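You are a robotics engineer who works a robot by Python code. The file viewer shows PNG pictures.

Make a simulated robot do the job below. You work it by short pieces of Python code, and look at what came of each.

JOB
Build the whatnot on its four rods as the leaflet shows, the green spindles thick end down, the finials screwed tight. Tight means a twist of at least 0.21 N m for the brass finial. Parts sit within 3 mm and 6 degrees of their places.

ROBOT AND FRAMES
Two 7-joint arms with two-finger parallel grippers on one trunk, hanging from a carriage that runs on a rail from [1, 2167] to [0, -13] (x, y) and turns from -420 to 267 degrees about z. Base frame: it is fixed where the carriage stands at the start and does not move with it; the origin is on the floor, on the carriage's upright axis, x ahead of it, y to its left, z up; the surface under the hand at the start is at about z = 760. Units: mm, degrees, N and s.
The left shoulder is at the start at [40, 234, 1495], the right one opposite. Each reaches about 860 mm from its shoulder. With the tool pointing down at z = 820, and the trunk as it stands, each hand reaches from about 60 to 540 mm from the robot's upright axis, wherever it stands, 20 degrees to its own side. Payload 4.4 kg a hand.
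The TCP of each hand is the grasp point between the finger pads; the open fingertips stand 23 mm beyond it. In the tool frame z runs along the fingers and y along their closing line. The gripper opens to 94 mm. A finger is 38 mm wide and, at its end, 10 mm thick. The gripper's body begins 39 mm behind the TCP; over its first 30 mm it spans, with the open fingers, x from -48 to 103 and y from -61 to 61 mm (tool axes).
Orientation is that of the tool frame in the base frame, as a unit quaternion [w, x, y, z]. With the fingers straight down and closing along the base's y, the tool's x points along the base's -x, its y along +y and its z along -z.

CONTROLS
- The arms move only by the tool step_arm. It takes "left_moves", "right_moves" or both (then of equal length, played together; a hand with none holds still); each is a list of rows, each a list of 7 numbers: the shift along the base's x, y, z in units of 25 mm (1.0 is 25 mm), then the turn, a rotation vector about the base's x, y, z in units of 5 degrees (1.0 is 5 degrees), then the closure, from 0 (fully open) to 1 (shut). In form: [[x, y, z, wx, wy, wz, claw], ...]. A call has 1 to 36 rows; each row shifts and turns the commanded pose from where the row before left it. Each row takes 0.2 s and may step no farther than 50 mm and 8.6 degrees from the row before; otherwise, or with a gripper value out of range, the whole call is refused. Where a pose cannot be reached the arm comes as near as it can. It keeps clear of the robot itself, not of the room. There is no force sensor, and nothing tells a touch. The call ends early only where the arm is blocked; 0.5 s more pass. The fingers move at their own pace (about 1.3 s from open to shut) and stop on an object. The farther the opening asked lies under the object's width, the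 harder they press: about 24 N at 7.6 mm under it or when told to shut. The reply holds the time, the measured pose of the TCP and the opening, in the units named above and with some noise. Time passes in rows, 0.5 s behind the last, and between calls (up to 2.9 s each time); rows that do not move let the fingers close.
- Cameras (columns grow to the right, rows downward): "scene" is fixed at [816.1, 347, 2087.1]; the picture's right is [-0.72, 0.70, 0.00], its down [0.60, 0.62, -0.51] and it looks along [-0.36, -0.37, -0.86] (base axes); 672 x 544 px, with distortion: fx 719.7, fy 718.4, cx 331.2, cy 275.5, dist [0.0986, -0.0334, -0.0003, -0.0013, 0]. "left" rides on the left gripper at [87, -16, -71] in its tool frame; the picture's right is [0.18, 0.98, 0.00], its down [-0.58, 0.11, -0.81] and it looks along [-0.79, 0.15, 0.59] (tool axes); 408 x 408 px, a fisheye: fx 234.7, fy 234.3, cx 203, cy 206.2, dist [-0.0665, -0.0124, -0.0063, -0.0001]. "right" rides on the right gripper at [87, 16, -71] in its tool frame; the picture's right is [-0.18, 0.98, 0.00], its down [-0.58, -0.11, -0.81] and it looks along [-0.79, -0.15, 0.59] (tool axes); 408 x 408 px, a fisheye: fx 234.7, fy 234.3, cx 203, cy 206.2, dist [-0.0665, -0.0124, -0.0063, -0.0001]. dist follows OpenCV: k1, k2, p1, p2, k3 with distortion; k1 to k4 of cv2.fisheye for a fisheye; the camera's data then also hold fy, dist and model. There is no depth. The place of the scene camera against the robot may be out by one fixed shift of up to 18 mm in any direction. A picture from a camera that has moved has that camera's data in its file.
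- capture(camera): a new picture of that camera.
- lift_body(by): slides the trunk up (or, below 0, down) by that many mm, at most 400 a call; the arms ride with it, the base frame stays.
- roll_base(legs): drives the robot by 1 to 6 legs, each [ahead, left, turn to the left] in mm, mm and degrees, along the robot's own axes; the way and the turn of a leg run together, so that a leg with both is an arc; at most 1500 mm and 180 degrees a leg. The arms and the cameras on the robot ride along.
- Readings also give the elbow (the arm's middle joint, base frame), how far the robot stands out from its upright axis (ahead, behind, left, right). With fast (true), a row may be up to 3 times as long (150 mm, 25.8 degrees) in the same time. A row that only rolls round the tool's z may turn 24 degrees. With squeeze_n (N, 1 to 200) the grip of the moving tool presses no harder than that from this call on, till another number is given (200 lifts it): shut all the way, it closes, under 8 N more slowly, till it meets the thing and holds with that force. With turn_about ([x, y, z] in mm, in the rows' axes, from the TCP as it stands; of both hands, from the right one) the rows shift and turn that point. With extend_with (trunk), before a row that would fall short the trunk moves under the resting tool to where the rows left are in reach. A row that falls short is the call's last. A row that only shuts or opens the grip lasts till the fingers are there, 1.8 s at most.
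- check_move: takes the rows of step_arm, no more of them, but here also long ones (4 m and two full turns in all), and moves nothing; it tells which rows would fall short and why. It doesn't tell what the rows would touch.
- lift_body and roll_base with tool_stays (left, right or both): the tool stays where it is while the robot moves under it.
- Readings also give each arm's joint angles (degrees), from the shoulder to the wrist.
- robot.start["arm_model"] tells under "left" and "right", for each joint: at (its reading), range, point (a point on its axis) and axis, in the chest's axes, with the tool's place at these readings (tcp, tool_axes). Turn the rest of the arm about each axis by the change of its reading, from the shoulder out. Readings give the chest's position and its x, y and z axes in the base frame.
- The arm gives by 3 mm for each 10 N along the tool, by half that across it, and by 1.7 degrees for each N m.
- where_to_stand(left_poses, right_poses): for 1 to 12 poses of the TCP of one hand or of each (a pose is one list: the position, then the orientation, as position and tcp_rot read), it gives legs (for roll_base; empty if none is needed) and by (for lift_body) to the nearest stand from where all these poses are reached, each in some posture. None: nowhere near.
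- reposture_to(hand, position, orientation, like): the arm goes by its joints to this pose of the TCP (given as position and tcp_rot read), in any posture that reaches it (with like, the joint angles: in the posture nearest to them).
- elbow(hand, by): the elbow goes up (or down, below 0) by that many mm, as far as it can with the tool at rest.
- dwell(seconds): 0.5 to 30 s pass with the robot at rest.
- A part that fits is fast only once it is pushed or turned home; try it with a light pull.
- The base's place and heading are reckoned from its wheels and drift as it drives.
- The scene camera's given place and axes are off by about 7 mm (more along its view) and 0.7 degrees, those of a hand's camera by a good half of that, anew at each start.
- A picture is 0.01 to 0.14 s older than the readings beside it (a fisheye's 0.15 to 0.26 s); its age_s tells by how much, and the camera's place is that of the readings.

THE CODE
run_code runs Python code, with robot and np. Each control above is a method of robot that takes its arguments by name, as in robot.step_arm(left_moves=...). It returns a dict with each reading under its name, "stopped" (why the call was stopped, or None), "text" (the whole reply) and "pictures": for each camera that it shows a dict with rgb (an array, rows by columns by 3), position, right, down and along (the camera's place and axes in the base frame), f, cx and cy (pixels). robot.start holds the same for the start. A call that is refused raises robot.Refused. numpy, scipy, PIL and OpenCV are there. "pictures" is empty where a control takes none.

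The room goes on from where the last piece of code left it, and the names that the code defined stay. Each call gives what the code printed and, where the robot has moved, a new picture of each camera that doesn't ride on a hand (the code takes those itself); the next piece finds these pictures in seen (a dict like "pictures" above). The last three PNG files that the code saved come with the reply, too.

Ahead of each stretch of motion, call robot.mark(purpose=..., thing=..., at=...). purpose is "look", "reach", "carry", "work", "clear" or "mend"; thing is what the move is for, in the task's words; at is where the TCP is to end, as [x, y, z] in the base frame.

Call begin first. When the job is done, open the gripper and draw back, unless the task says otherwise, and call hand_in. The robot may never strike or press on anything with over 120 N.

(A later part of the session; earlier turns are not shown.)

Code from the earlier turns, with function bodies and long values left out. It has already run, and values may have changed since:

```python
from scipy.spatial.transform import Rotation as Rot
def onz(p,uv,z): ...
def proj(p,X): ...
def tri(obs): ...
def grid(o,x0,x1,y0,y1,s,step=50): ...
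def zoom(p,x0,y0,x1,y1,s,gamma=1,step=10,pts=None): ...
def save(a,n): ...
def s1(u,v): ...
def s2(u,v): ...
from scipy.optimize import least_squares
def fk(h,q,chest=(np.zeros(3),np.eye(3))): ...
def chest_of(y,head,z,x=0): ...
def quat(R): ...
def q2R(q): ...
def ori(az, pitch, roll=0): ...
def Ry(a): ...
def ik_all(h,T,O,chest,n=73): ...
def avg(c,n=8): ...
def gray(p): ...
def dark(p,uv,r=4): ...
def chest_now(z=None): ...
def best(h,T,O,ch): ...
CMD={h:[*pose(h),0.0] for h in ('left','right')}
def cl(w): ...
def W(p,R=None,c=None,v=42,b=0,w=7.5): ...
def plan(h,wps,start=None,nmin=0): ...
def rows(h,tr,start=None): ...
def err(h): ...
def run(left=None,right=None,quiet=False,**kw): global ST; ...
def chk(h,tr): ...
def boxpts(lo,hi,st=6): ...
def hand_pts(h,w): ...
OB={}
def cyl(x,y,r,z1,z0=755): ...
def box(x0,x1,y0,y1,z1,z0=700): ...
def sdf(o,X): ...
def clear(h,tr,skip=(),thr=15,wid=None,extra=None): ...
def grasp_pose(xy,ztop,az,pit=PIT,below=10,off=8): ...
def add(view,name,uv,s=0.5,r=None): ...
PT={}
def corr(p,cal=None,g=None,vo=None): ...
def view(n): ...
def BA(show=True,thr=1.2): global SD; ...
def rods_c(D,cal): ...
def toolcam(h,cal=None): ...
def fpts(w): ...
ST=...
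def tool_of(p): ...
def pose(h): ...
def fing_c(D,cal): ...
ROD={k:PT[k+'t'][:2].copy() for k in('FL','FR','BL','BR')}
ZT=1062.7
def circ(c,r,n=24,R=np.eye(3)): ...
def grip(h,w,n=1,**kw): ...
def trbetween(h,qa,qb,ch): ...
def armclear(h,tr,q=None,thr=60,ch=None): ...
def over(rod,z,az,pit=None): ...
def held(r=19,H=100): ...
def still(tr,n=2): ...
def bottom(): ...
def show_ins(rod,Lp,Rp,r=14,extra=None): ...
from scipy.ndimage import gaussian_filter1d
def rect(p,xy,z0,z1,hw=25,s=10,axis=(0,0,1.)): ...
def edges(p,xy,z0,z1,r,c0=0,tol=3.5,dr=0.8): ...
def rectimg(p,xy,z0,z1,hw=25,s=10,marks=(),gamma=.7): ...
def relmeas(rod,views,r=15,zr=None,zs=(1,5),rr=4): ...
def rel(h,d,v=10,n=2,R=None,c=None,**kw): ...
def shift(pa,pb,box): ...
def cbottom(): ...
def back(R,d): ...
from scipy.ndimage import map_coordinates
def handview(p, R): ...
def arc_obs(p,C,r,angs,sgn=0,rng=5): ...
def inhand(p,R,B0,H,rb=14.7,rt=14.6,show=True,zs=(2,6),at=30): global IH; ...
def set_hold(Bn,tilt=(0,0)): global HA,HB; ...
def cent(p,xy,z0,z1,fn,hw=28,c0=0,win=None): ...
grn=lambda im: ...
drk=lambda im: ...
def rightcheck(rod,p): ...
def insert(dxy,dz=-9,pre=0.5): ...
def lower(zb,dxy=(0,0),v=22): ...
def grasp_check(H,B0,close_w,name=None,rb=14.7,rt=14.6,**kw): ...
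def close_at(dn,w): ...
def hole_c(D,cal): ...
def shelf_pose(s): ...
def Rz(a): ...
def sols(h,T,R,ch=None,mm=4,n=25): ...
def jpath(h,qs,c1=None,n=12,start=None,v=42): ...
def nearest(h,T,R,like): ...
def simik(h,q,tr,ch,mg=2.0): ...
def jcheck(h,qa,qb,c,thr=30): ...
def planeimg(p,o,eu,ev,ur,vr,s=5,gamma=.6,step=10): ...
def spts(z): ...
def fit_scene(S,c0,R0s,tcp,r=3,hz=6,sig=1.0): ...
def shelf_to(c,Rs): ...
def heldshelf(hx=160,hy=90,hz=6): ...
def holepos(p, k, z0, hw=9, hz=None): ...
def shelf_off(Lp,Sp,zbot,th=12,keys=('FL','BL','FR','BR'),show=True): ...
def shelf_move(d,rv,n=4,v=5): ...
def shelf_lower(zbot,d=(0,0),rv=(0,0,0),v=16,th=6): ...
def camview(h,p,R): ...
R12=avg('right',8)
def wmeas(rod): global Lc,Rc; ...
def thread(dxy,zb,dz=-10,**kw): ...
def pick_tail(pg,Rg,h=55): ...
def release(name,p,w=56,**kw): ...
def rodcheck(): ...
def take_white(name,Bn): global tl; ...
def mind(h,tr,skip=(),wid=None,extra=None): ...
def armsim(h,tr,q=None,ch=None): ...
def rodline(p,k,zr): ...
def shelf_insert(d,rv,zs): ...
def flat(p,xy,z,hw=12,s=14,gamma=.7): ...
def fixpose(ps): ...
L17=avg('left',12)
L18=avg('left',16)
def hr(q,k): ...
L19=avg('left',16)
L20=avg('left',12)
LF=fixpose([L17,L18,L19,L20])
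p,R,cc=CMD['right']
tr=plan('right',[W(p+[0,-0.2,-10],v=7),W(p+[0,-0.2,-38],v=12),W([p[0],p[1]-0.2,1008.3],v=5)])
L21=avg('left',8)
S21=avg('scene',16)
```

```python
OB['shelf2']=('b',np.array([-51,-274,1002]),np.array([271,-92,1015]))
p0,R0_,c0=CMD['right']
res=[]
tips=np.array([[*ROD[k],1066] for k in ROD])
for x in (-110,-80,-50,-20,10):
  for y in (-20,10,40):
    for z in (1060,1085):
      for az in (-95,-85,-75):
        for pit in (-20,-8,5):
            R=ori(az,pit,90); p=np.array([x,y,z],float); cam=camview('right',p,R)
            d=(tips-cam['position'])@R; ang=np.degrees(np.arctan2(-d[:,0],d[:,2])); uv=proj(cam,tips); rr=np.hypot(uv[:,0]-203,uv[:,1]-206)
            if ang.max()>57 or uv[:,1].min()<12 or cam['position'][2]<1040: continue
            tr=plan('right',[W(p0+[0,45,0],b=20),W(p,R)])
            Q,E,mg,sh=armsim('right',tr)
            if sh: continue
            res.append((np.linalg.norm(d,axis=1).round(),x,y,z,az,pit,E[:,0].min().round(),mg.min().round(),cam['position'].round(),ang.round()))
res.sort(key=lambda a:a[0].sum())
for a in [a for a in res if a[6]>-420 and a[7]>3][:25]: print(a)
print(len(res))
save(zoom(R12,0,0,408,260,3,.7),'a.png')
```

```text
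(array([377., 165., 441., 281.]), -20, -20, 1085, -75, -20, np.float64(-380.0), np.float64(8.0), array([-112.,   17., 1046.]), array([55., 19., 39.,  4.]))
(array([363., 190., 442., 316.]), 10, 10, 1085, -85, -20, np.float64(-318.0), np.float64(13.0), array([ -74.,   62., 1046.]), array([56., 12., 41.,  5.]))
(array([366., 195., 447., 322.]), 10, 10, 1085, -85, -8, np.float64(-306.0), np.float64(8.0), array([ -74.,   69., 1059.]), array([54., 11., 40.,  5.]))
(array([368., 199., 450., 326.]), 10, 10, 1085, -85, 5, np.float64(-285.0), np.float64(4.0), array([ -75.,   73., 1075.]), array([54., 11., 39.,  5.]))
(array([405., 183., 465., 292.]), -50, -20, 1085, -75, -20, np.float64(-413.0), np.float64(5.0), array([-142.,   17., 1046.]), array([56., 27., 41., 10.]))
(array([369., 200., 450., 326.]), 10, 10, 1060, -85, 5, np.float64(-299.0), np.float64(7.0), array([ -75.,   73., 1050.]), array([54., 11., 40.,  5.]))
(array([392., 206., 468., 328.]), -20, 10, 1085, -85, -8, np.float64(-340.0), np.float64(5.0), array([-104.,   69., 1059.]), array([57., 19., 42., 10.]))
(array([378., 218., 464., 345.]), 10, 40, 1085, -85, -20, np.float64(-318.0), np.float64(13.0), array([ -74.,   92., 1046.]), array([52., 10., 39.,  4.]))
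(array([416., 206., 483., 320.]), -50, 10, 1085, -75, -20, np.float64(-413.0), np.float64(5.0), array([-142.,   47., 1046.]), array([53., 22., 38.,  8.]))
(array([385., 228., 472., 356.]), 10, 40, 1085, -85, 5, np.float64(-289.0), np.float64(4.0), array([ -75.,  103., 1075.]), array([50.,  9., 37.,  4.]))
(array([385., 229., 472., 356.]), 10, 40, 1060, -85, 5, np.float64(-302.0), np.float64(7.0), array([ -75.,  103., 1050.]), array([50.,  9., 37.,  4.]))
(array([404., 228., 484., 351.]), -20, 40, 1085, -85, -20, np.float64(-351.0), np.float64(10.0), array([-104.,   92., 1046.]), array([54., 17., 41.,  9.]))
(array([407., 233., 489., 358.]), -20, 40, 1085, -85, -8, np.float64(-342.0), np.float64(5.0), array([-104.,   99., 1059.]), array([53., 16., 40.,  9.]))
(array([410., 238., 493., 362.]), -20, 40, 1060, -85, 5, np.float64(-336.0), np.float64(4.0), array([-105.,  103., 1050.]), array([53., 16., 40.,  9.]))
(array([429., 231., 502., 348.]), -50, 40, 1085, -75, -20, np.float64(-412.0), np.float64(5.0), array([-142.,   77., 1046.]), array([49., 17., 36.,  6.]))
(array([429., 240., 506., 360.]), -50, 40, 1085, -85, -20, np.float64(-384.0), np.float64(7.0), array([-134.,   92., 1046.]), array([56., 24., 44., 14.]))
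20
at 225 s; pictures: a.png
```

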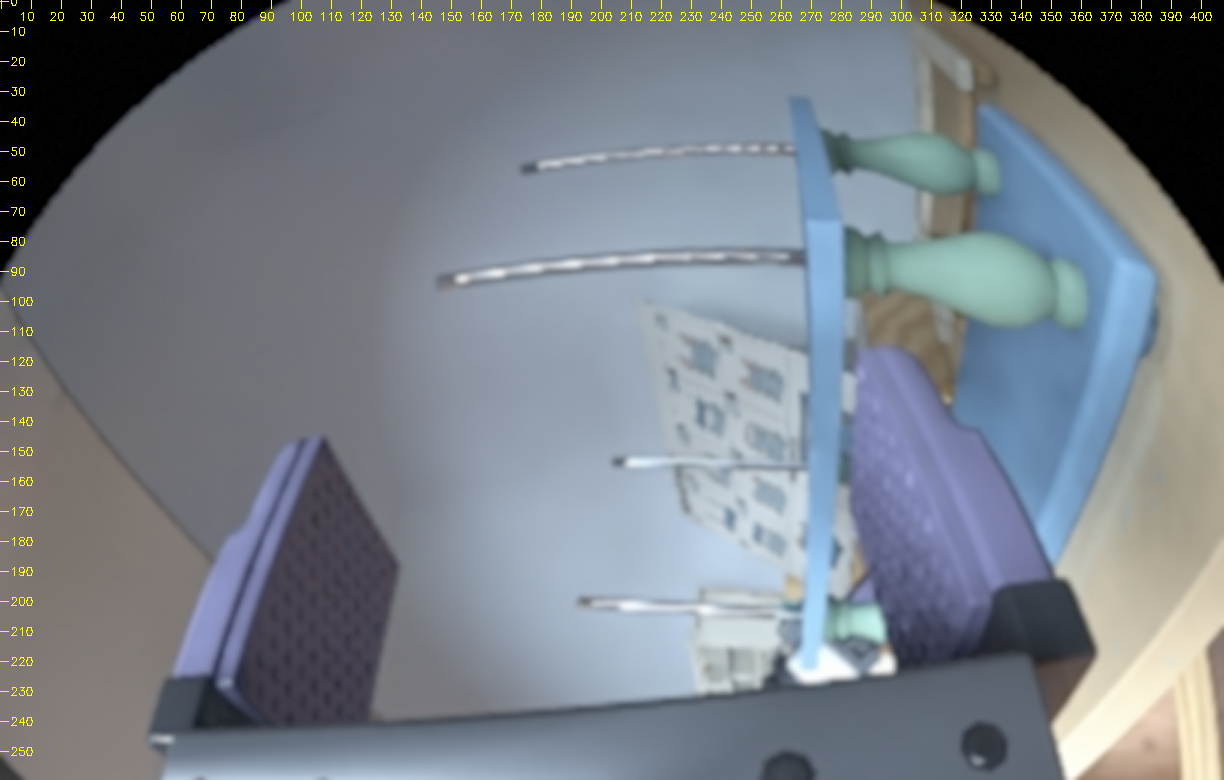

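```python
BZ={'b1':760,'b2':770,'b3':770,'b4':770}
BC={k:np.array([OB[k][1],OB[k][2],BZ[k]+13.6]) for k in BZ}
def bpose(c,az,pit,off):
    R=ori(az,pit,180); return np.array(c,float)-R@np.array(off,float),R
for pit,off in ((60,(10,0,16)),(70,(6,0,16))):
  print('pitch',pit)
  for b,azb,rod,azr in (('b1',-165,'BR',-140),('b1',-165,'FL',-160),('b3',-120,'FR',-140),('b3',-90,'BL',-140),('b2',-90,'BL',-140),('b4',-75,'BL',-130),('b4',-75,'FL',-140)):
    pg,Rg=bpose(BC[b],azb,pit,off); pr,Rr=bpose([*ROD[rod],1082],azr,pit,off)
    tr1=plan('left',[W(pg+[20,0,170],Rg,cl(46),b=60),W(pg)])
    Q,E,mg,sh=armsim('left',tr1); print(b,azb,'q',Q[-1].round(),'el',E[-1].round(),'mg',mg.min().round(),sh)
    clear('left',tr1[-2:],skip=(b,),thr=12)
    tr2=plan('left',[W(pg+[10,0,60],b=40),W([max(pg[0]-100,360),-110,1090],Rr,b=80),W(pr+[0,0,25],b=20),W(pr),W(pr-[0,0,54])],start=tr1[-1])
    Q2,E,mg,sh=armsim('left',tr2,q=list(Q[-1])); print('   ->',rod,azr,'q',Q2[-1].round(),'el',E[-1].round(),'mg',mg.round(),sh)
```

```text
pitch 60
b1 -165 q [ 17.  46. -50.  95.  72. -56. -62.] el [ 507.  219. 1047.] mg 30.0 False
clear: {('base', 'fing'): (6.2, 1), ('board', 'fing'): (5.5, 1), ('table', 'fing'): (3.0, 1)}
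   -> BR -140 q [ 52.   5. -63.  97.  45. -83.  12.] el [ 304.  -33. 1083.] mg [ 83.  26.  84.  17.  88.  23. 112.] False
b1 -165 q [ 17.  46. -50.  95.  72. -56. -62.] el [ 507.  219. 1047.] mg 30.0 False
clear: {('base', 'fing'): (6.2, 1), ('board', 'fing'): (5.5, 1), ('table', 'fing'): (3.0, 1)}
   -> FL -160 q [ 37.  47. -46. 125.  73. -80. -22.] el [ 529.  141. 1102.] mg [ 83.  70.  98.  16.  77.  30. 112.] False
b3 -120 q [  7.  60. -30.  72.  95. -44. -62.] el [ 556.  278. 1107.] mg 35.0 False
clear: {('f3', 'fing'): (0.5, 1), ('board', 'fing'): (2.0, 1)}
   -> FR -140 q [ 45.  10. -69. 121.  38. -92.  27.] el [ 329.    4. 1048.] mg [ 71.  30.  78.   9.  68.  14. 112.] False
b3 -90 q [  5.  63. -36.  81.  68. -29.  -7.] el [ 564.  292. 1122.] mg 35.0 False
clear: {('f3', 'fing'): (4.1, 1), ('board', 'fing'): (2.0, 1)}
   -> BL -140 q [ 46.  35. -48. 105.  63. -79. -10.] el [ 479.   63. 1098.] mg [ 69.  58.  99.  31.  69.  29. 131.] False
b2 -90 q [ 28.  49. -44.  61.  70. -38. -16.] el [ 530.  180. 1085.] mg 35.0 False
clear: {('f3', 'cam'): (7.0, 1), ('board', 'fing'): (2.0, 1), ('b3', 'cam'): (3.9, 1)}
   -> BL -140 q [ 49.  37. -53. 105.  65. -76.  -9.] el [ 490.   60. 1114.] mg [ 93.  60.  94.  31.  69.  32. 133.] False
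b4 -75 q [ 35.  45. -45.  45.  69. -36. -10.] el [ 520.  143. 1089.] mg 35.0 False
clear: {('b2', 'fing'): (8.3, 1), ('board', 'fing'): (2.0, 1), ('b3', 'cam'): (8.0, 1)}
   -> BL -130 q [ 49.  37. -54. 107.  59. -76.   4.] el [ 491.   62. 1114.] mg [ 96.  60.  93.  31.  66.  33. 132.] False
b4 -75 q [ 35.  45. -45.  45.  69. -36. -10.] el [ 520.  143. 1089.] mg 35.0 False
clear: {('b2', 'fing'): (8.3, 1), ('board', 'fing'): (2.0, 1), ('b3', 'cam'): (8.0, 1)}
   -> FL -140 q [ 39.  50. -52. 130.  62. -75.   4.] el [ 541.  145. 1118.] mg [ 97.  69.  95.  11.  62.  34. 121.] False
pitch 70
b1 -165 q [ 20.  46. -54.  97.  60. -61. -51.] el [ 508.  204. 1051.] mg 29.0 False
clear: {('base', 'fing'): (8.4, 1), ('board', 'fing'): (2.8, 1), ('table', 'fing'): (2.6, 1)}
   -> BR -140 q [ 55.   2. -65.  92.  49. -91.  12.] el [ 289.  -49. 1102.] mg [ 87.  24.  82.  18.  91.  14. 122.] False
b1 -165 q [ 20.  46. -54.  97.  60. -61. -51.] el [ 508.  204. 1051.] mg 29.0 False
clear: {('base', 'fing'): (8.4, 1), ('board', 'fing'): (2.8, 1), ('table', 'fing'): (2.6, 1)}
   -> FL -160 q [ 42.  45. -50. 125.  69. -90. -17.] el [ 520.  116. 1106.] mg [ 87.  67.  93.  17.  83.  20. 122.] False
b3 -120 q [ 12.  61. -37.  73.  83. -48. -50.] el [ 561.  263. 1114.] mg 34.0 False
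clear: {('f3', 'fing'): (3.0, 1), ('board', 'fing'): (1.6, 1)}
   -> FR -140 q [  49.    7.  -71.  117.   45. -100.   29.] el [ 314.  -17. 1066.] mg [ 78.  27.  76.  12.  77.   7. 124.] False
b3 -90 q [ 11.  63. -39.  80.  66. -41.  -5.] el [ 566.  273. 1122.] mg 35.0 False
clear: {('f3', 'fing'): (4.1, 1), ('board', 'fing'): (1.6, 1)}
   -> BL -140 q [ 50.  32. -51. 102.  62. -89.  -8.] el [ 468.   41. 1108.] mg [ 76.  55.  96.  32.  77.  19. 137.] False
b2 -90 q [ 33.  48. -48.  57.  68. -48. -14.] el [ 527.  156. 1090.] mg 35.0 False
clear: {('board', 'fing'): (1.6, 1)}
   -> BL -140 q [ 53.  34. -56. 102.  65. -86.  -7.] el [ 479.   38. 1125.] mg [ 99.  57.  91.  32.  76.  23. 139.] False
b4 -75 q [ 41.  42. -47.  38.  69. -46. -12.] el [ 511.  111. 1097.] mg 35.0 False
clear: {('b2', 'fing'): (8.1, 1), ('board', 'fing'): (1.6, 1)}
   -> BL -130 q [ 53.  35. -57. 104.  61. -85.   5.] el [ 480.   39. 1126.] mg [103.  57.  90.  33.  75.  23. 138.] False
b4 -75 q [ 41.  42. -47.  38.  69. -46. -12.] el [ 511.  111. 1097.] mg 35.0 False
clear: {('b2', 'fing'): (8.1, 1), ('board', 'fing'): (1.6, 1)}
   -> FL -140 q [ 45.  47. -56. 128.  63. -86.   6.] el [ 531.  115. 1123.] mg [103.  68.  91.  13.  71.  23. 127.] False
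at 225 s; pictures: none, as the robot has not moved
```

```python
p0,R0_,c0=CMD['right']
pR,RR_=np.array([-22,22,1048.]),ori(-83,-6,90)
tr=plan('right',[W(p0+[0,12,0],v=14,b=6,c=cl(34)),W(p0+[-4,60,2],b=28,v=34,c=cl(40)),W(pR,RR_,cl(90))],start=(p0,R0_,cl(34)))
clear('right',tr,thr=12); armclear('right',tr); Q,E,mg,sh=armsim('right',tr); print(E[:,0].min(),sh,mg)
assert E[:,0].min()>-420 and not sh
robot.mark(purpose='clear',thing='second shelf',at=list(pR))
grip('right',34)
r=run(right=still(tr,1))
R20=avg('right',10); L22=avg('left',8)
tips=np.array([[*ROD[k],z] for k in ROD for z in (ZT,1014.5)])
save(zoom(R20,60,0,340,250,4,.7,pts=proj(corr(R20),tips)),'a.png')
save(np.hstack([rectimg(R20,ROD[k],985,1075,hw=20,s=8) for k in ROD]),'i.png')
```

```text
clear: {('shelf2', 'fing'): (9.9, 0)}
arm: {} margins [ 54.  24.  72.   9.  66.  36. 152.] end q [-12.  25. -75. 135. -98. -78. -18.] elbow [-360.  199.  957.]
-359.7427175153171 False [ 54.47  24.13  72.36   8.86  66.44  35.96 151.54]
right 1 rows [112.2, -109.3, 1007.1] err [-0.33 -0.56 -0.89] [ 0.27  0.01 -0.16] w 34.1 q [2.7, 1.3, -62.0, 108.7, -82.2, -75.7, -19.3] el [-197.9, 138.6, 931.9] chest 1304.9 t 226.2
right 8 rows [-23.5, 21.2, 1049.4] err [-0.19  1.69  0.44] [ 0.26 -0.03 -0.05] w 90.3 q [-11.5, 24.9, -74.8, 135.2, -97.5, -78.4, -17.5] el [-361.2, 199.1, 957.3] chest 1305.1 t 228.2
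at 228 s; pictures: scene, a.png, i.png
```

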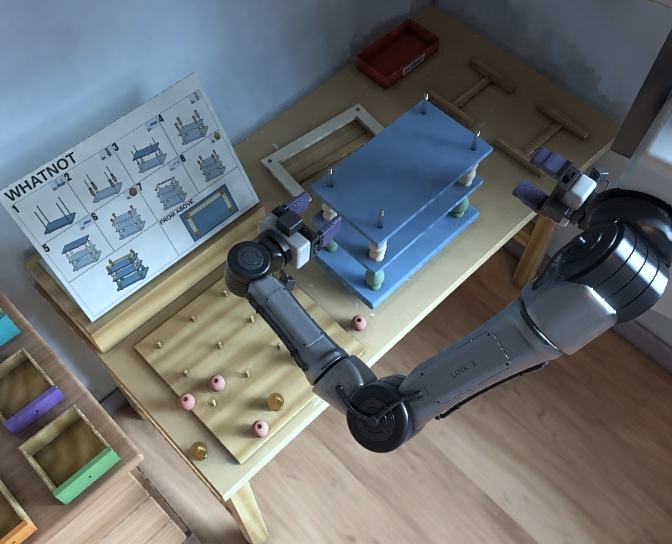

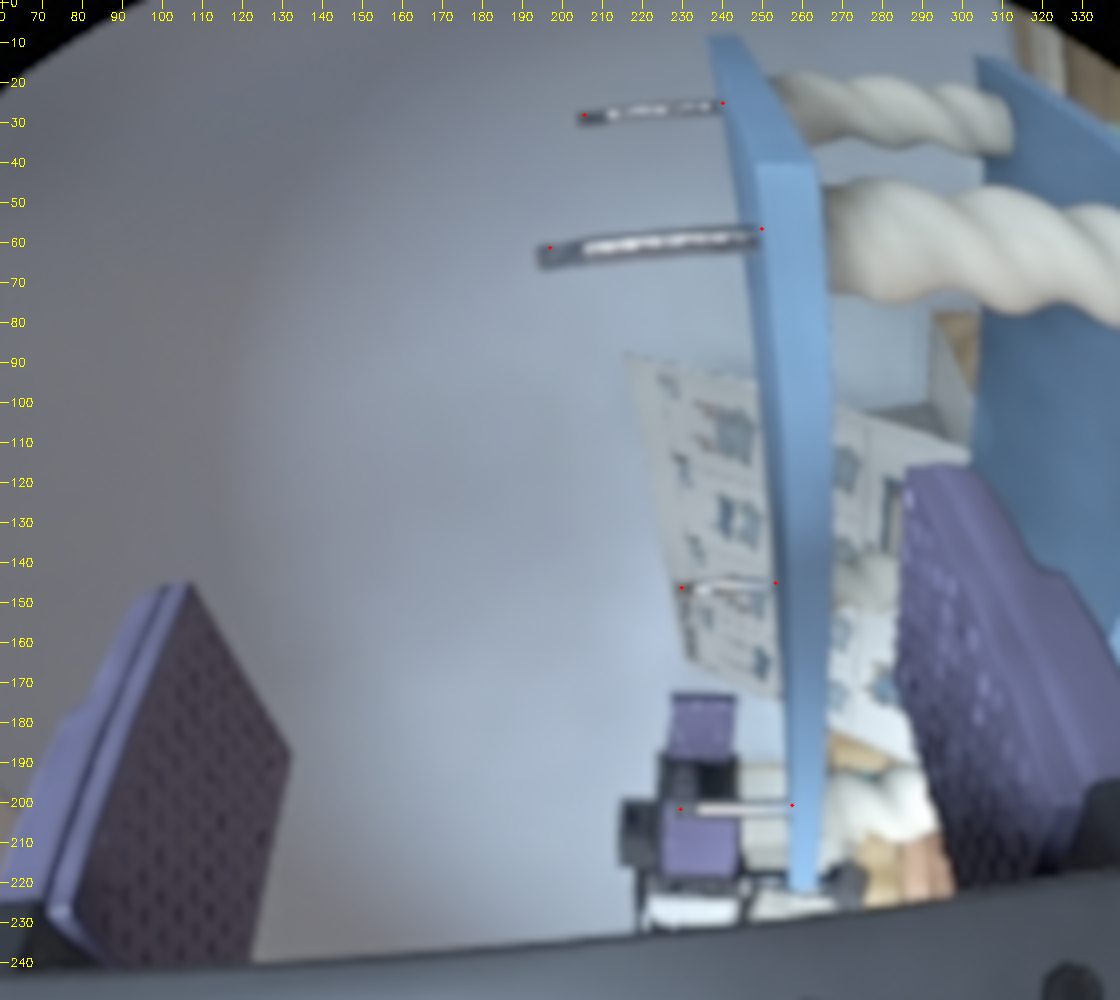

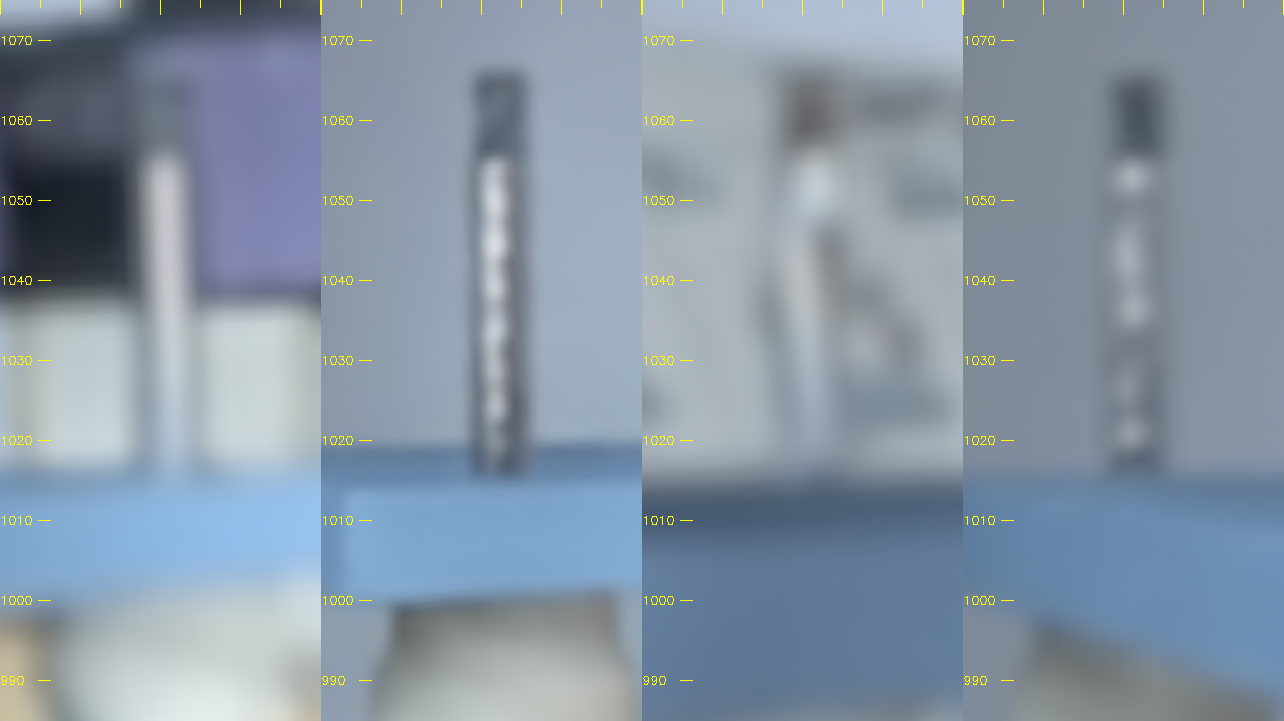

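```python
BP=65; BOFF=np.array([8,0,16.])
pg,Rg=bpose(BC['b1'],-165,BP,BOFF)
pre=pg+[3,0,42]
tr=plan('left',[W([352,-125,945],ori(-168,52,180),cl(50),b=60),W(pre+[6,2,40],Rg,cl(46),b=25),W(pre,v=24)])
clear('left',tr,thr=25); armclear('left',tr); mind('left',tr)
robot.mark(purpose='reach',thing='pink bead',at=list(pg))
r=run(left=still(tr,2))
Lp=avg('left',6); R21=avg('right',10)
save(zoom(Lp,80,0,340,250,4,.7,pts=proj(corr(Lp),np.array([BC['b1'],BC['b1']+[0,0,13.6]]))),'a.png')
save(np.hstack([rectimg(R21,ROD[k],985,1075,hw=20,s=8) for k in ROD]),'i.png')
```

```text
clear: {('b1', 'fing'): (18.2, 10), ('base', 'fing'): (20.8, 10)}
arm: {} margins [85. 65. 97. 37. 39. 34. 91.] end q [ 19.  49. -50. 103.  67. -62. -52.] elbow [ 522.  216. 1065.]
gate 18.2 False 506.0 True
left 13 rows [321.6, -88.8, 830.6] err [ 0.14 -1.48 -2.2 ] [-0.04  0.25  0.1 ] w 46.4 q [19.0, 48.9, -49.6, 101.7, 66.8, -61.9, -53.0] el [517.8, 213.6, 1061.5] chest 1305.8 t 231.1
at 231 s; pictures: scene, a.png, i.png
```

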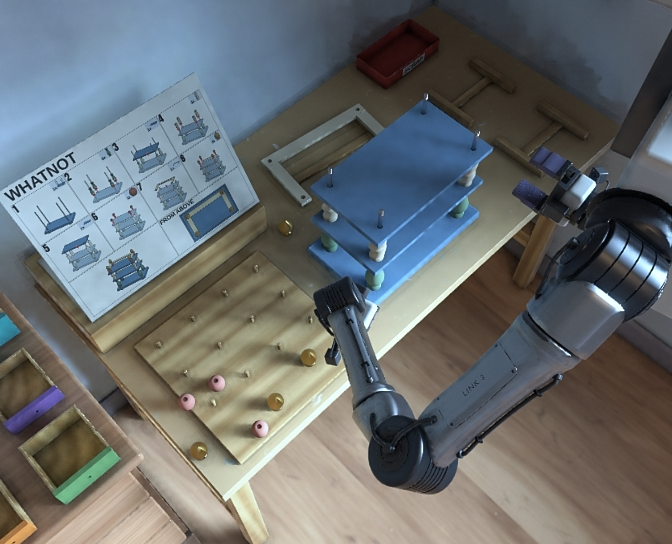

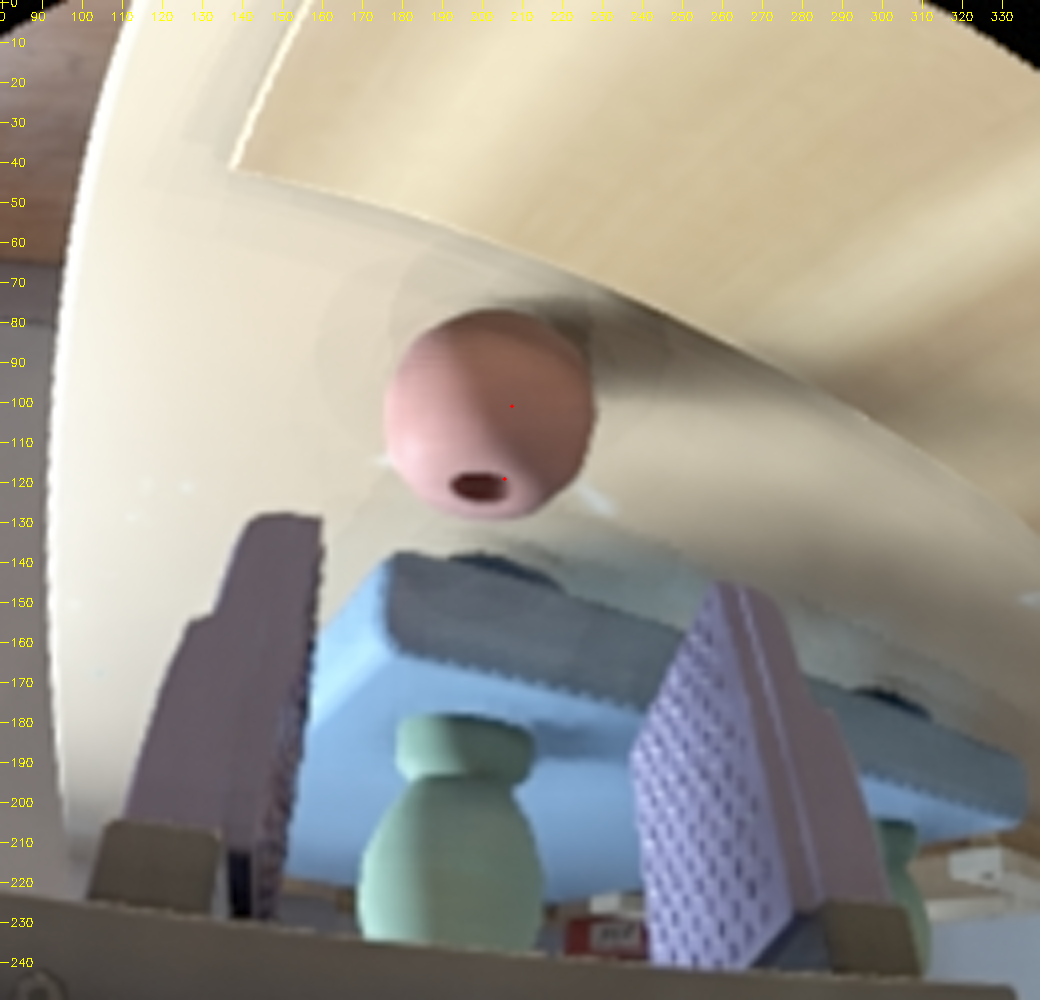

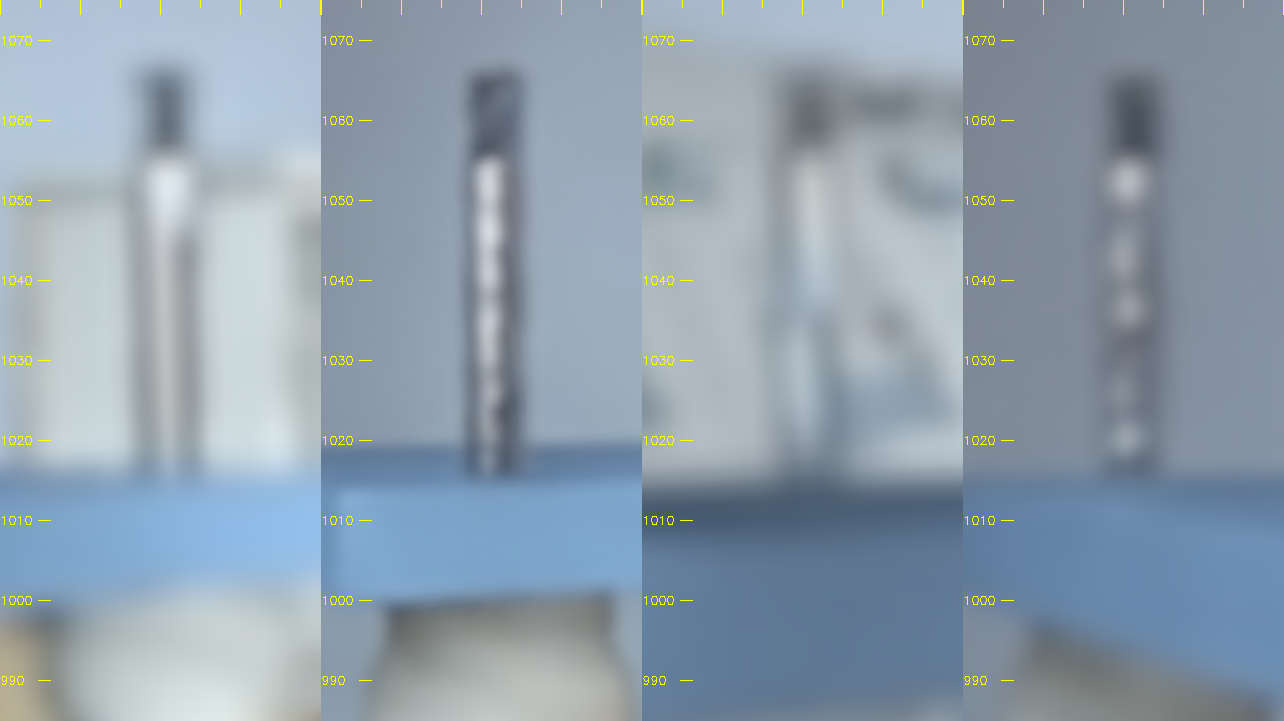

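```python
def sphere(p,C0,r=15,angs=None,rng=(7,2.5,1.5),fixr=False,chan='pink'):
    # outline fit; angle 0 = right of the picture seen upright, 90 = up (base z)
    q=corr(p); o=q['position']; v=np.array(C0,float)-o; al=np.arcsin(r/np.linalg.norm(v)); v/=np.linalg.norm(v)
    angs=np.radians(np.arange(0,360,6) if angs is None else angs); im=np.asarray(p['rgb'],np.float32)
    for g_ in rng:
        e1=np.cross(v,[0,0,1.]); e1/=np.linalg.norm(e1); e2=np.cross(e1,v)
        t=np.cos(angs)[:,None]*e1+np.sin(angs)[:,None]*e2; ss=np.arange(-g_-2,g_+2.01,.1); a=al+ss/235
        D=np.cos(a)[None,:,None]*v+np.sin(a)[None,:,None]*t[:,None]; uv=proj(q,(o+100*D).reshape(-1,3)).reshape(len(angs),-1,2)
        pr=np.stack([map_coordinates(im[...,k],[uv[...,1],uv[...,0]],order=3,mode='nearest') for k in range(3)],-1)
        g=np.linalg.norm(gaussian_filter1d(pr,5,axis=1,order=1),axis=2); g[:,np.abs(ss)>g_]=0; j=g.argmax(1); i=np.arange(len(angs)); Dd=D[i,j]; U=uv[i,j]
        def f(x):
            w=v+x[0]*e1/235+x[1]*e2/235; w/=np.linalg.norm(w); return (np.arccos(Dd@w)-al-(0 if fixr else x[2]/235))*235
        s=least_squares(f,[0,0,0],loss='cauchy',f_scale=.4); v=v+s.x[0]*e1/235+s.x[1]*e2/235; v/=np.linalg.norm(v); al+=0 if fixr else s.x[2]/235
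    return dict(o=o,v=v,al=al,C=o+v*r/np.sin(al),U=U,res=s.fun,rms=np.median(np.abs(s.fun)))
def holeuv(p,uv0,w=9):
    x0,y0=int(round(uv0[0])),int(round(uv0[1])); im=np.asarray(p['rgb'],np.float32)[y0-w:y0+w+1,x0-w-3:x0+w+4]; g=im[...,1]+im[...,2]
    lo=g.min(); hi=np.percentile(g,55); wt=np.clip((lo+.6*(hi-lo)-g)/(.3*(hi-lo)),0,1); Y,X=np.mgrid[y0-w:y0+w+1,x0-w-3:x0+w+4]
    return np.array([(wt*X).sum(),(wt*Y).sum()])/wt.sum()
s=sphere(Lp,BC['b1']+[-1,2.5,0]); print(s['C'],s['rms'],np.degrees(s['al']))
for zc in (773.6,774.3,775): 
    t=(zc-s['o'][2])/s['v'][2]; print(zc,s['o']+t*s['v'],'r',t*np.sin(s['al']))
h=holeuv(Lp,(199,121)); print(h,onz(corr(Lp),h,788.5),tool_of(Lp)[0],CMD['left'][0])
save(zoom(Lp,160,60,250,145,10,.7,pts=np.vstack([s['U'],h])),'a.png')
```

```text
[324.16 -82.07 780.52] 0.6141666317408958 6.546773946046823
773.6 [315.6  -85.41 773.6 ] r 16.3110606518219
774.3 [316.47 -85.07 774.3 ] r 16.1783460679401
775 [317.33 -84.73 775.  ] r 16.045631484058283
[201.57 119.73] [318.81 -84.87 788.5 ] [321.31 -88.97 831.28] [321.17 -87.49 833.48]
at 231 s; pictures: a.png
```

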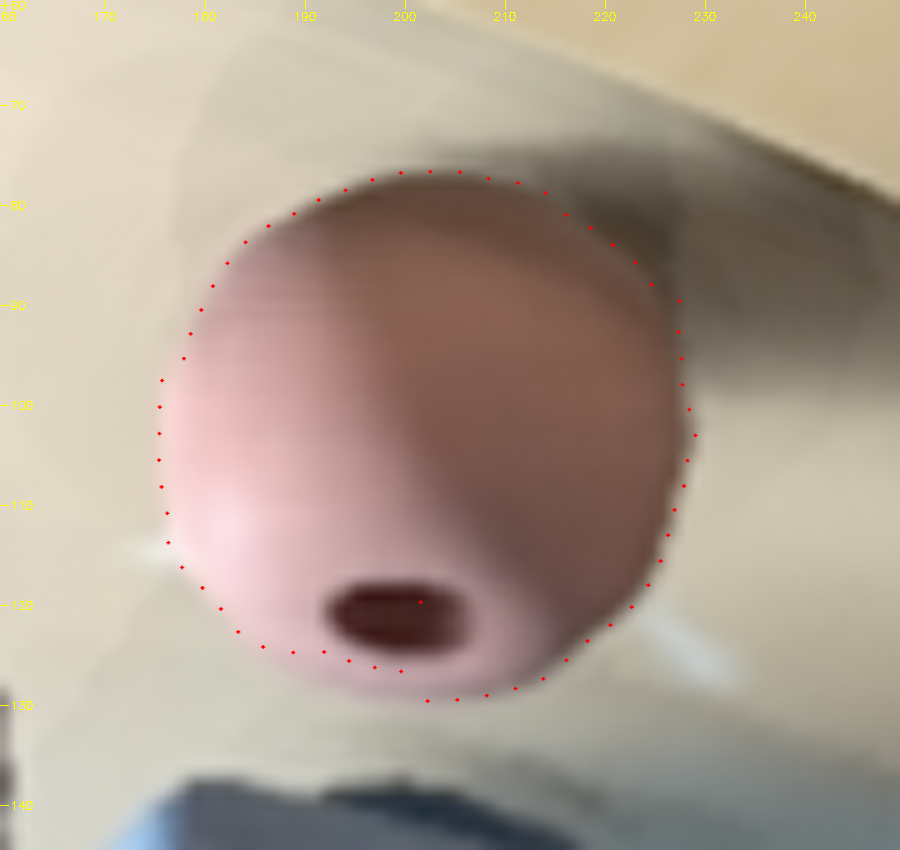

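```python
q=corr(Lp)
for z in (788,789,790,791): print(z,onz(q,(199.3,121.3),z))
BOFF=np.array([8,0,15.3]); Cb=np.array([317.0,-84.7,775.]); OB['b1']=cyl(Cb[0],Cb[1],16,790)
e=tool_of(Lp)[0]-CMD['left'][0]; e=0.5*(e+np.array(ST['left_position'])-CMD['left'][0]); print(e)
pg,Rg=bpose(Cb,-165,BP,BOFF)
clear('left',[(pg+[0,0,10],Rg,cl(45)),(pg,Rg,cl(45))],thr=12)
tr=plan('left',[W(pg-e+[0,0,20],v=16,b=8,c=cl(44)),W(pg-e,v=9)])
r=run(left=still(tr,2))
Lg_=avg('left',4); hv=handview(Lg_,Rg); s=sphere(hv,Rg@BOFF,r=16); print(s['C'],Rg.T@s['C'],s['rms'],tool_of(Lg_)[0],pg)
save(zoom(Lg_,120,80,300,240,6,.7,pts=s['U']),'a.png')
```

```text
788 [315.83 -84.78 788.  ]
789 [317.31 -84.21 789.  ]
790 [318.8  -83.64 790.  ]
791 [320.28 -83.07 791.  ]
[ 0.28 -1.39 -2.54]
clear: {('b1', 'fing'): (6.5, 0), ('base', 'fing'): (8.2, 0), ('board', 'fing'): (6.1, 1), ('table', 'fing'): (3.4, 1)}
left 7 rows [316.2, -85.8, 792.1] err [-0.18 -1.89 -1.46] [ 0.03  0.3  -0.03] w 44.2 q [17.6, 46.2, -50.9, 96.5, 65.6, -58.7, -56.0] el [508.9, 217.5, 1046.8] chest 1305.8 t 232.7
[  1.02   0.52 -19.44] [ 9.23 -0.24 17.14] 0.8177436939279501 [315.78 -85.4  793.33] [316.24 -84.9  792.25]
at 233 s; pictures: scene, a.png
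```

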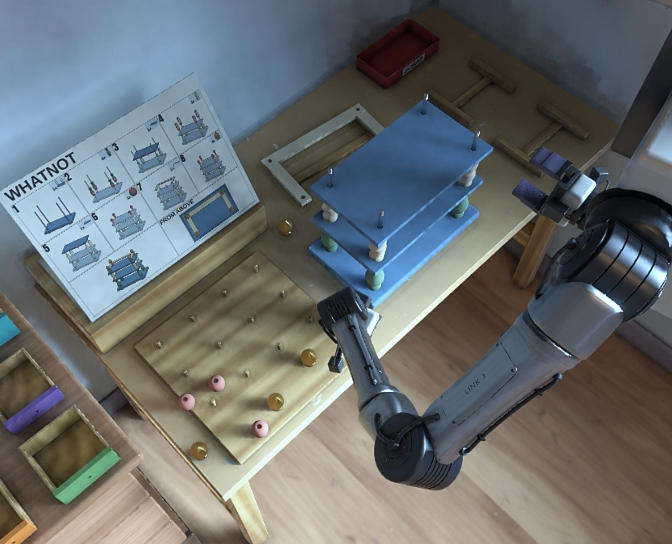

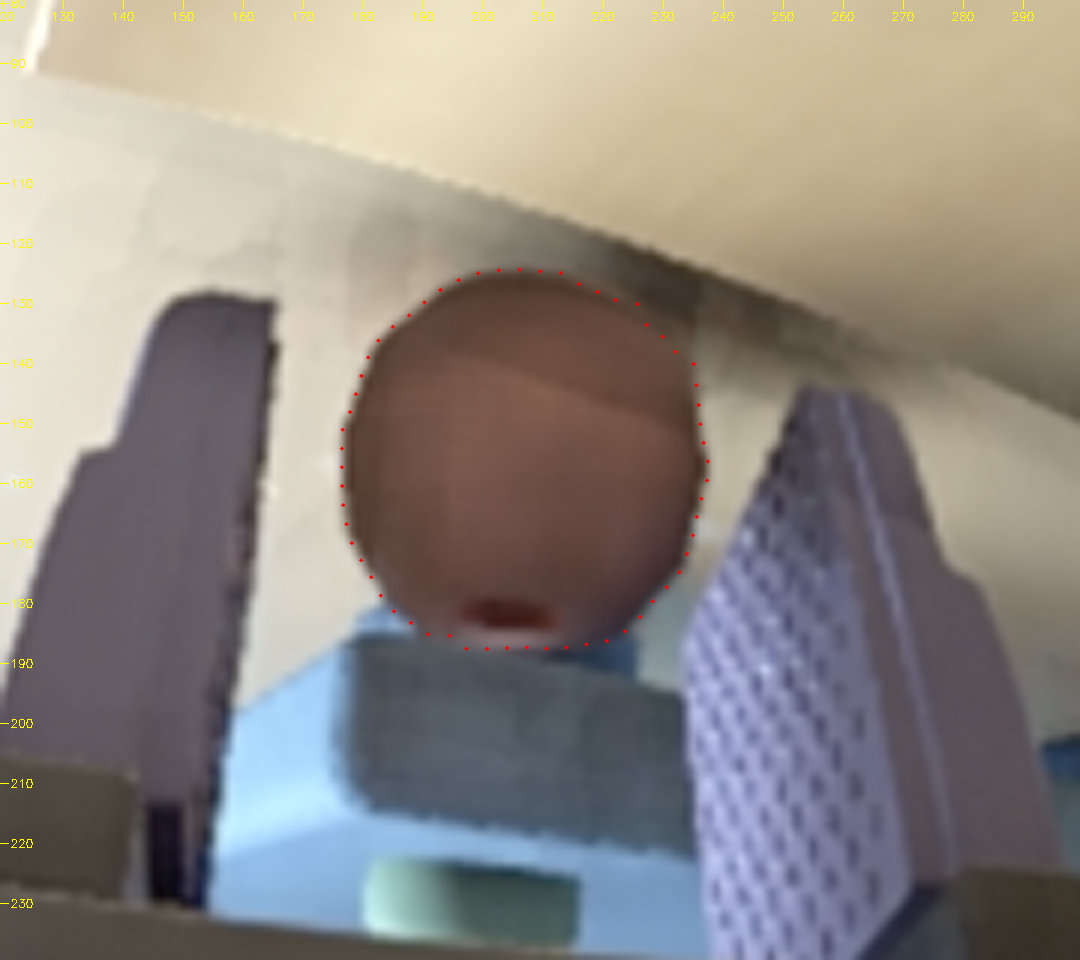

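```python
p,R,c=CMD['left']; q=p+[0.5,0.2,-2.0]
r=run(left=[(q,R,c),(q,R,cl(20))])
Lg2=avg('left',6); hv=handview(Lg2,Rg); s=sphere(hv,Rg@BOFF,r=16); print(s['C'],Rg.T@s['C'],s['rms'],tool_of(Lg2)[0])
save(zoom(Lg2,150,100,270,220,9,.6,pts=s['U']),'a.png')
```

```text
left 2 rows [316.8, -84.6, 792.2] err [-0.5  -2.04 -1.11] [-0.07  0.29  0.2 ] w 29.4 q [17.4, 46.2, -51.0, 96.2, 65.6, -58.5, -56.3] el [504.0, 214.9, 1050.4] chest 1305.8 t 233.6
[  1.62   0.57 -16.61] [ 8.57 -0.13 14.34] 0.7260410522885115 [315.97 -85.35 791.68]
at 234 s; pictures: scene, a.png
```

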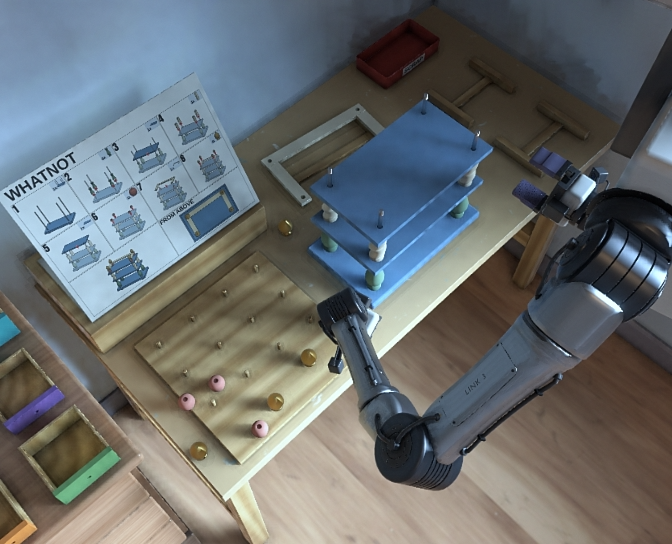

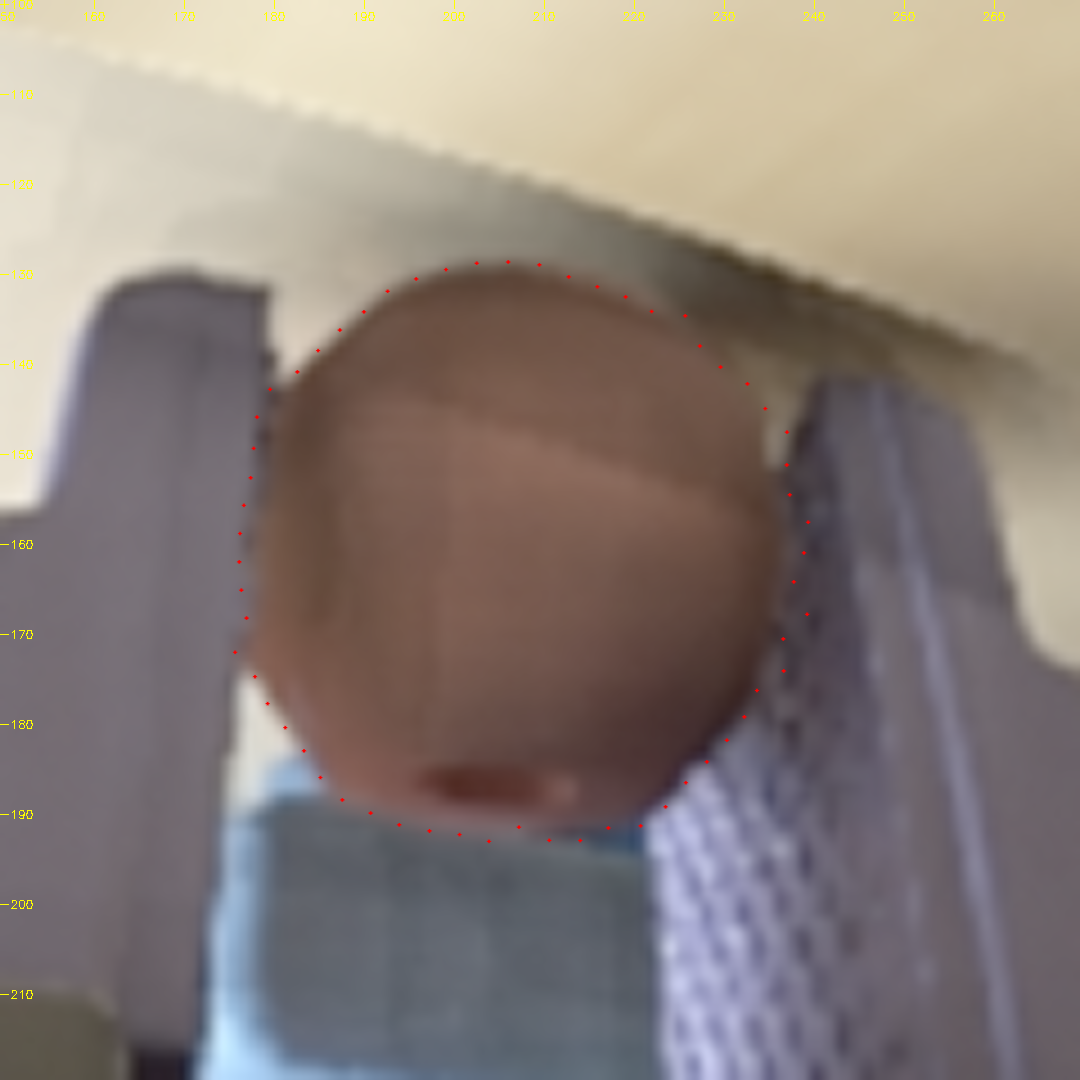

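```python
HC=np.array([8.6,-0.1,14.8])
def heldbead():
    u=ori(0,BP,180).T@np.array([0,0,1.]); Bm=Rot.align_vectors([u],[[0,0,1]])[0].as_matrix()
    return {'part':np.vstack([circ(HC+u*z,r,12,Bm) for z,r in ((-14.5,8),(-8,13.5),(0,16),(8,13.5),(14.5,8))])}
OB.pop('b1',None)
p,R,c=CMD['left']; pr,Rr=bpose([*ROD['BR'],1084.5],-135,BP,HC)
tr=plan('left',[W(p+[3,2,45],v=22,b=20),W([345,-100,1000],b=70),W([300,-140,1135],ori(-150,BP,180),b=70),W(pr+[25,10,28],Rr,b=22),W(pr,v=16)])
clear('left',tr[3:],thr=25,extra=heldbead()); armclear('left',tr+plan('left',[W(pr-[0,0,55])],start=tr[-1])); print(len(tr))
```

```text
clear: {('BR', 'part'): (8.3, 16), ('BR', 'fing'): (12.5, 16)}
arm: {('FL', 'fore'): (23, 22), ('FL', 'elb'): (24, 20), ('shelf2', 'elb'): (27, 22), ('FL', 'up'): (39, 20), ('shelf2', 'up'): (42, 22), ('wFL', 'elb'): (50, 22), ('shelf2', 'fore'): (53, 22)} margins [ 83.  25.  81.  20.  84.  18. 117.] end q [ 54.   3. -66.  95.  45. -87.  18.] elbow [ 297.  -45. 1096.]
20
at 234 s; pictures: none, as the robot has not moved
```

```python
for az in (-100,-120,-135,-150,-170):
  for via in ([345,-100,1000],[345,-150,1000]):
    pr,Rr=bpose([*ROD['BR'],1084.5],az,BP,HC)
    tr=plan('left',[W(p+[3,2,45],v=22,b=20),W(via,b=70),W([300,via[1]-50,1135],ori((az-165)/2,BP,180),b=70),W(pr+[25,5,28],Rr,b=22),W(pr,v=16)])
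    print(az,via,end=' '); armclear('left',tr+plan('left',[W(pr-[0,0,55])],start=tr[-1]),thr=45)
```

```text
-100 [345, -100, 1000] arm: {('FL', 'elb'): (8, 21), ('shelf2', 'elb'): (20, 23), ('FL', 'up'): (23, 21), ('FL', 'fore'): (24, 23), ('wFL', 'elb'): (38, 23), ('shelf2', 'up'): (35, 23)} margins [ 83.  21.  80.  18.  86.   8. 117.] end q [ 53.  -0. -67.  95.  31. -97.  53.] elbow [ 271.  -46. 1092.]
-100 [345, -150, 1000] arm: {('FL', 'elb'): (8, 21), ('shelf2', 'elb'): (19, 23), ('FL', 'up'): (23, 21), ('FL', 'fore'): (24, 23), ('shelf2', 'up'): (34, 23), ('wFL', 'elb'): (38, 23)} margins [ 83.  21.  80.  26.  86.   8. 117.] end q [ 53.  -1. -67.  95.  31. -97.  53.] elbow [ 270.  -45. 1091.]
-120 [345, -100, 1000] arm: {('FL', 'elb'): (17, 20), ('FL', 'up'): (32, 20), ('FL', 'fore'): (23, 22), ('shelf2', 'elb'): (23, 22), ('shelf2', 'up'): (38, 22), ('wFL', 'elb'): (45, 22)} margins [ 83.  24.  81.  20.  86.  15. 117.] end q [ 54.   2. -66.  96.  39. -91.  34.] elbow [ 288.  -44. 1093.]
-120 [345, -150, 1000] arm: {('FL', 'elb'): (17, 20), ('shelf2', 'elb'): (23, 22), ('FL', 'up'): (32, 20), ('FL', 'fore'): (23, 22), ('shelf2', 'up'): (38, 22), ('wFL', 'elb'): (44, 22)} margins [ 83.  24.  81.  28.  86.  15. 117.] end q [ 53.   2. -66.  96.  38. -91.  34.] elbow [ 288.  -44. 1092.]
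-135 [345, -100, 1000] arm: {('FL', 'elb'): (24, 20), ('FL', 'up'): (39, 20), ('FL', 'fore'): (23, 22), ('shelf2', 'elb'): (27, 22), ('shelf2', 'up'): (42, 22)} margins [ 83.  25.  82.  22.  84.  18. 117.] end q [ 54.   3. -65.  95.  45. -87.  18.] elbow [ 297.  -44. 1096.]
-135 [345, -150, 1000] arm: {('FL', 'elb'): (23, 20), ('shelf2', 'elb'): (27, 22), ('FL', 'up'): (38, 20), ('FL', 'fore'): (23, 22), ('shelf2', 'up'): (42, 22)} margins [ 83.  25.  82.  30.  86.  19. 117.] end q [ 54.   3. -65.  95.  45. -87.  18.] elbow [ 297.  -44. 1095.]
-150 [345, -100, 1000] arm: {('FL', 'elb'): (28, 21), ('FL', 'up'): (43, 21), ('FL', 'fore'): (24, 22), ('shelf2', 'elb'): (31, 22)} margins [ 83.  26.  82.  23.  82.  20. 117.] end q [ 55.   4. -65.  93.  53. -85.   2.] elbow [ 302.  -46. 1100.]
-150 [345, -150, 1000] arm: {('FL', 'elb'): (28, 21), ('FL', 'up'): (43, 21), ('FL', 'fore'): (23, 22), ('shelf2', 'elb'): (31, 22)} margins [ 83.  26.  82.  33.  84.  20. 117.] end q [ 55.   4. -65.  93.  53. -85.   2.] elbow [ 301.  -46. 1099.]
-170 [345, -100, 1000] arm: {('FL', 'elb'): (28, 22), ('FL', 'fore'): (26, 22), ('shelf2', 'elb'): (36, 22), ('FL', 'up'): (43, 22)} margins [ 83.  26.  83.  25.  79.  19. 117.] end q [ 56.   4. -64.  89.  62. -85. -20.] elbow [ 301.  -52. 1108.]
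-170 [345, -150, 1000] arm: {('FL', 'elb'): (28, 22), ('FL', 'fore'): (26, 22), ('shelf2', 'elb'): (35, 22), ('FL', 'up'): (43, 22)} margins [ 83.  26.  83.  34.  81.  19. 117.] end q [ 56.   4. -64.  89.  62. -85. -20.] elbow [ 301.  -51. 1107.]
at 234 s; pictures: none, as the robot has not moved
```

```python
pr,Rr=bpose([*ROD['BR'],1086],-150,BP,HC)
tr=plan('left',[W(p+[3,2,45],v=22,b=20),W([345,-130,1000],b=70),W([300,-185,1135],ori(-158,BP,180),b=70),W(pr+[25,6,28],Rr,b=22),W(pr,v=16)])
clear('left',tr[3:],thr=25,extra=heldbead()); mind('left',tr[3:],extra=heldbead())
robot.mark(purpose='carry',thing='pink bead to the back right rod',at=list(pr-[0,0,56]))
r=run(left=still(tr,3))
Lb1=avg('left',6); Rb1=avg('right',10)
save(np.hstack([rectimg(Lb1,ROD['BR'],1005,1110,hw=30,s=9),rectimg(Rb1,ROD['BR'],1005,1110,hw=30,s=9)]),'i.png')
save(zoom(Lb1,100,0,320,240,4,.7),'a.png')
```

```text
clear: {('BR', 'part'): (9.7, 16), ('BR', 'fing'): (13.7, 16)}
gate 9.7 False 299.0 True
left 23 rows [-20.3, -250.2, 1102.4] err [ 0.07 -1.51 -1.97] [-0.22  0.27  0.01] w 29.0 q [59.0, 3.3, -61.8, 95.2, 56.1, -89.8, 4.2] el [299.6, -60.2, 1127.0] chest 1305.8 t 238.3
at 238 s; pictures: scene, i.png, a.png
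```

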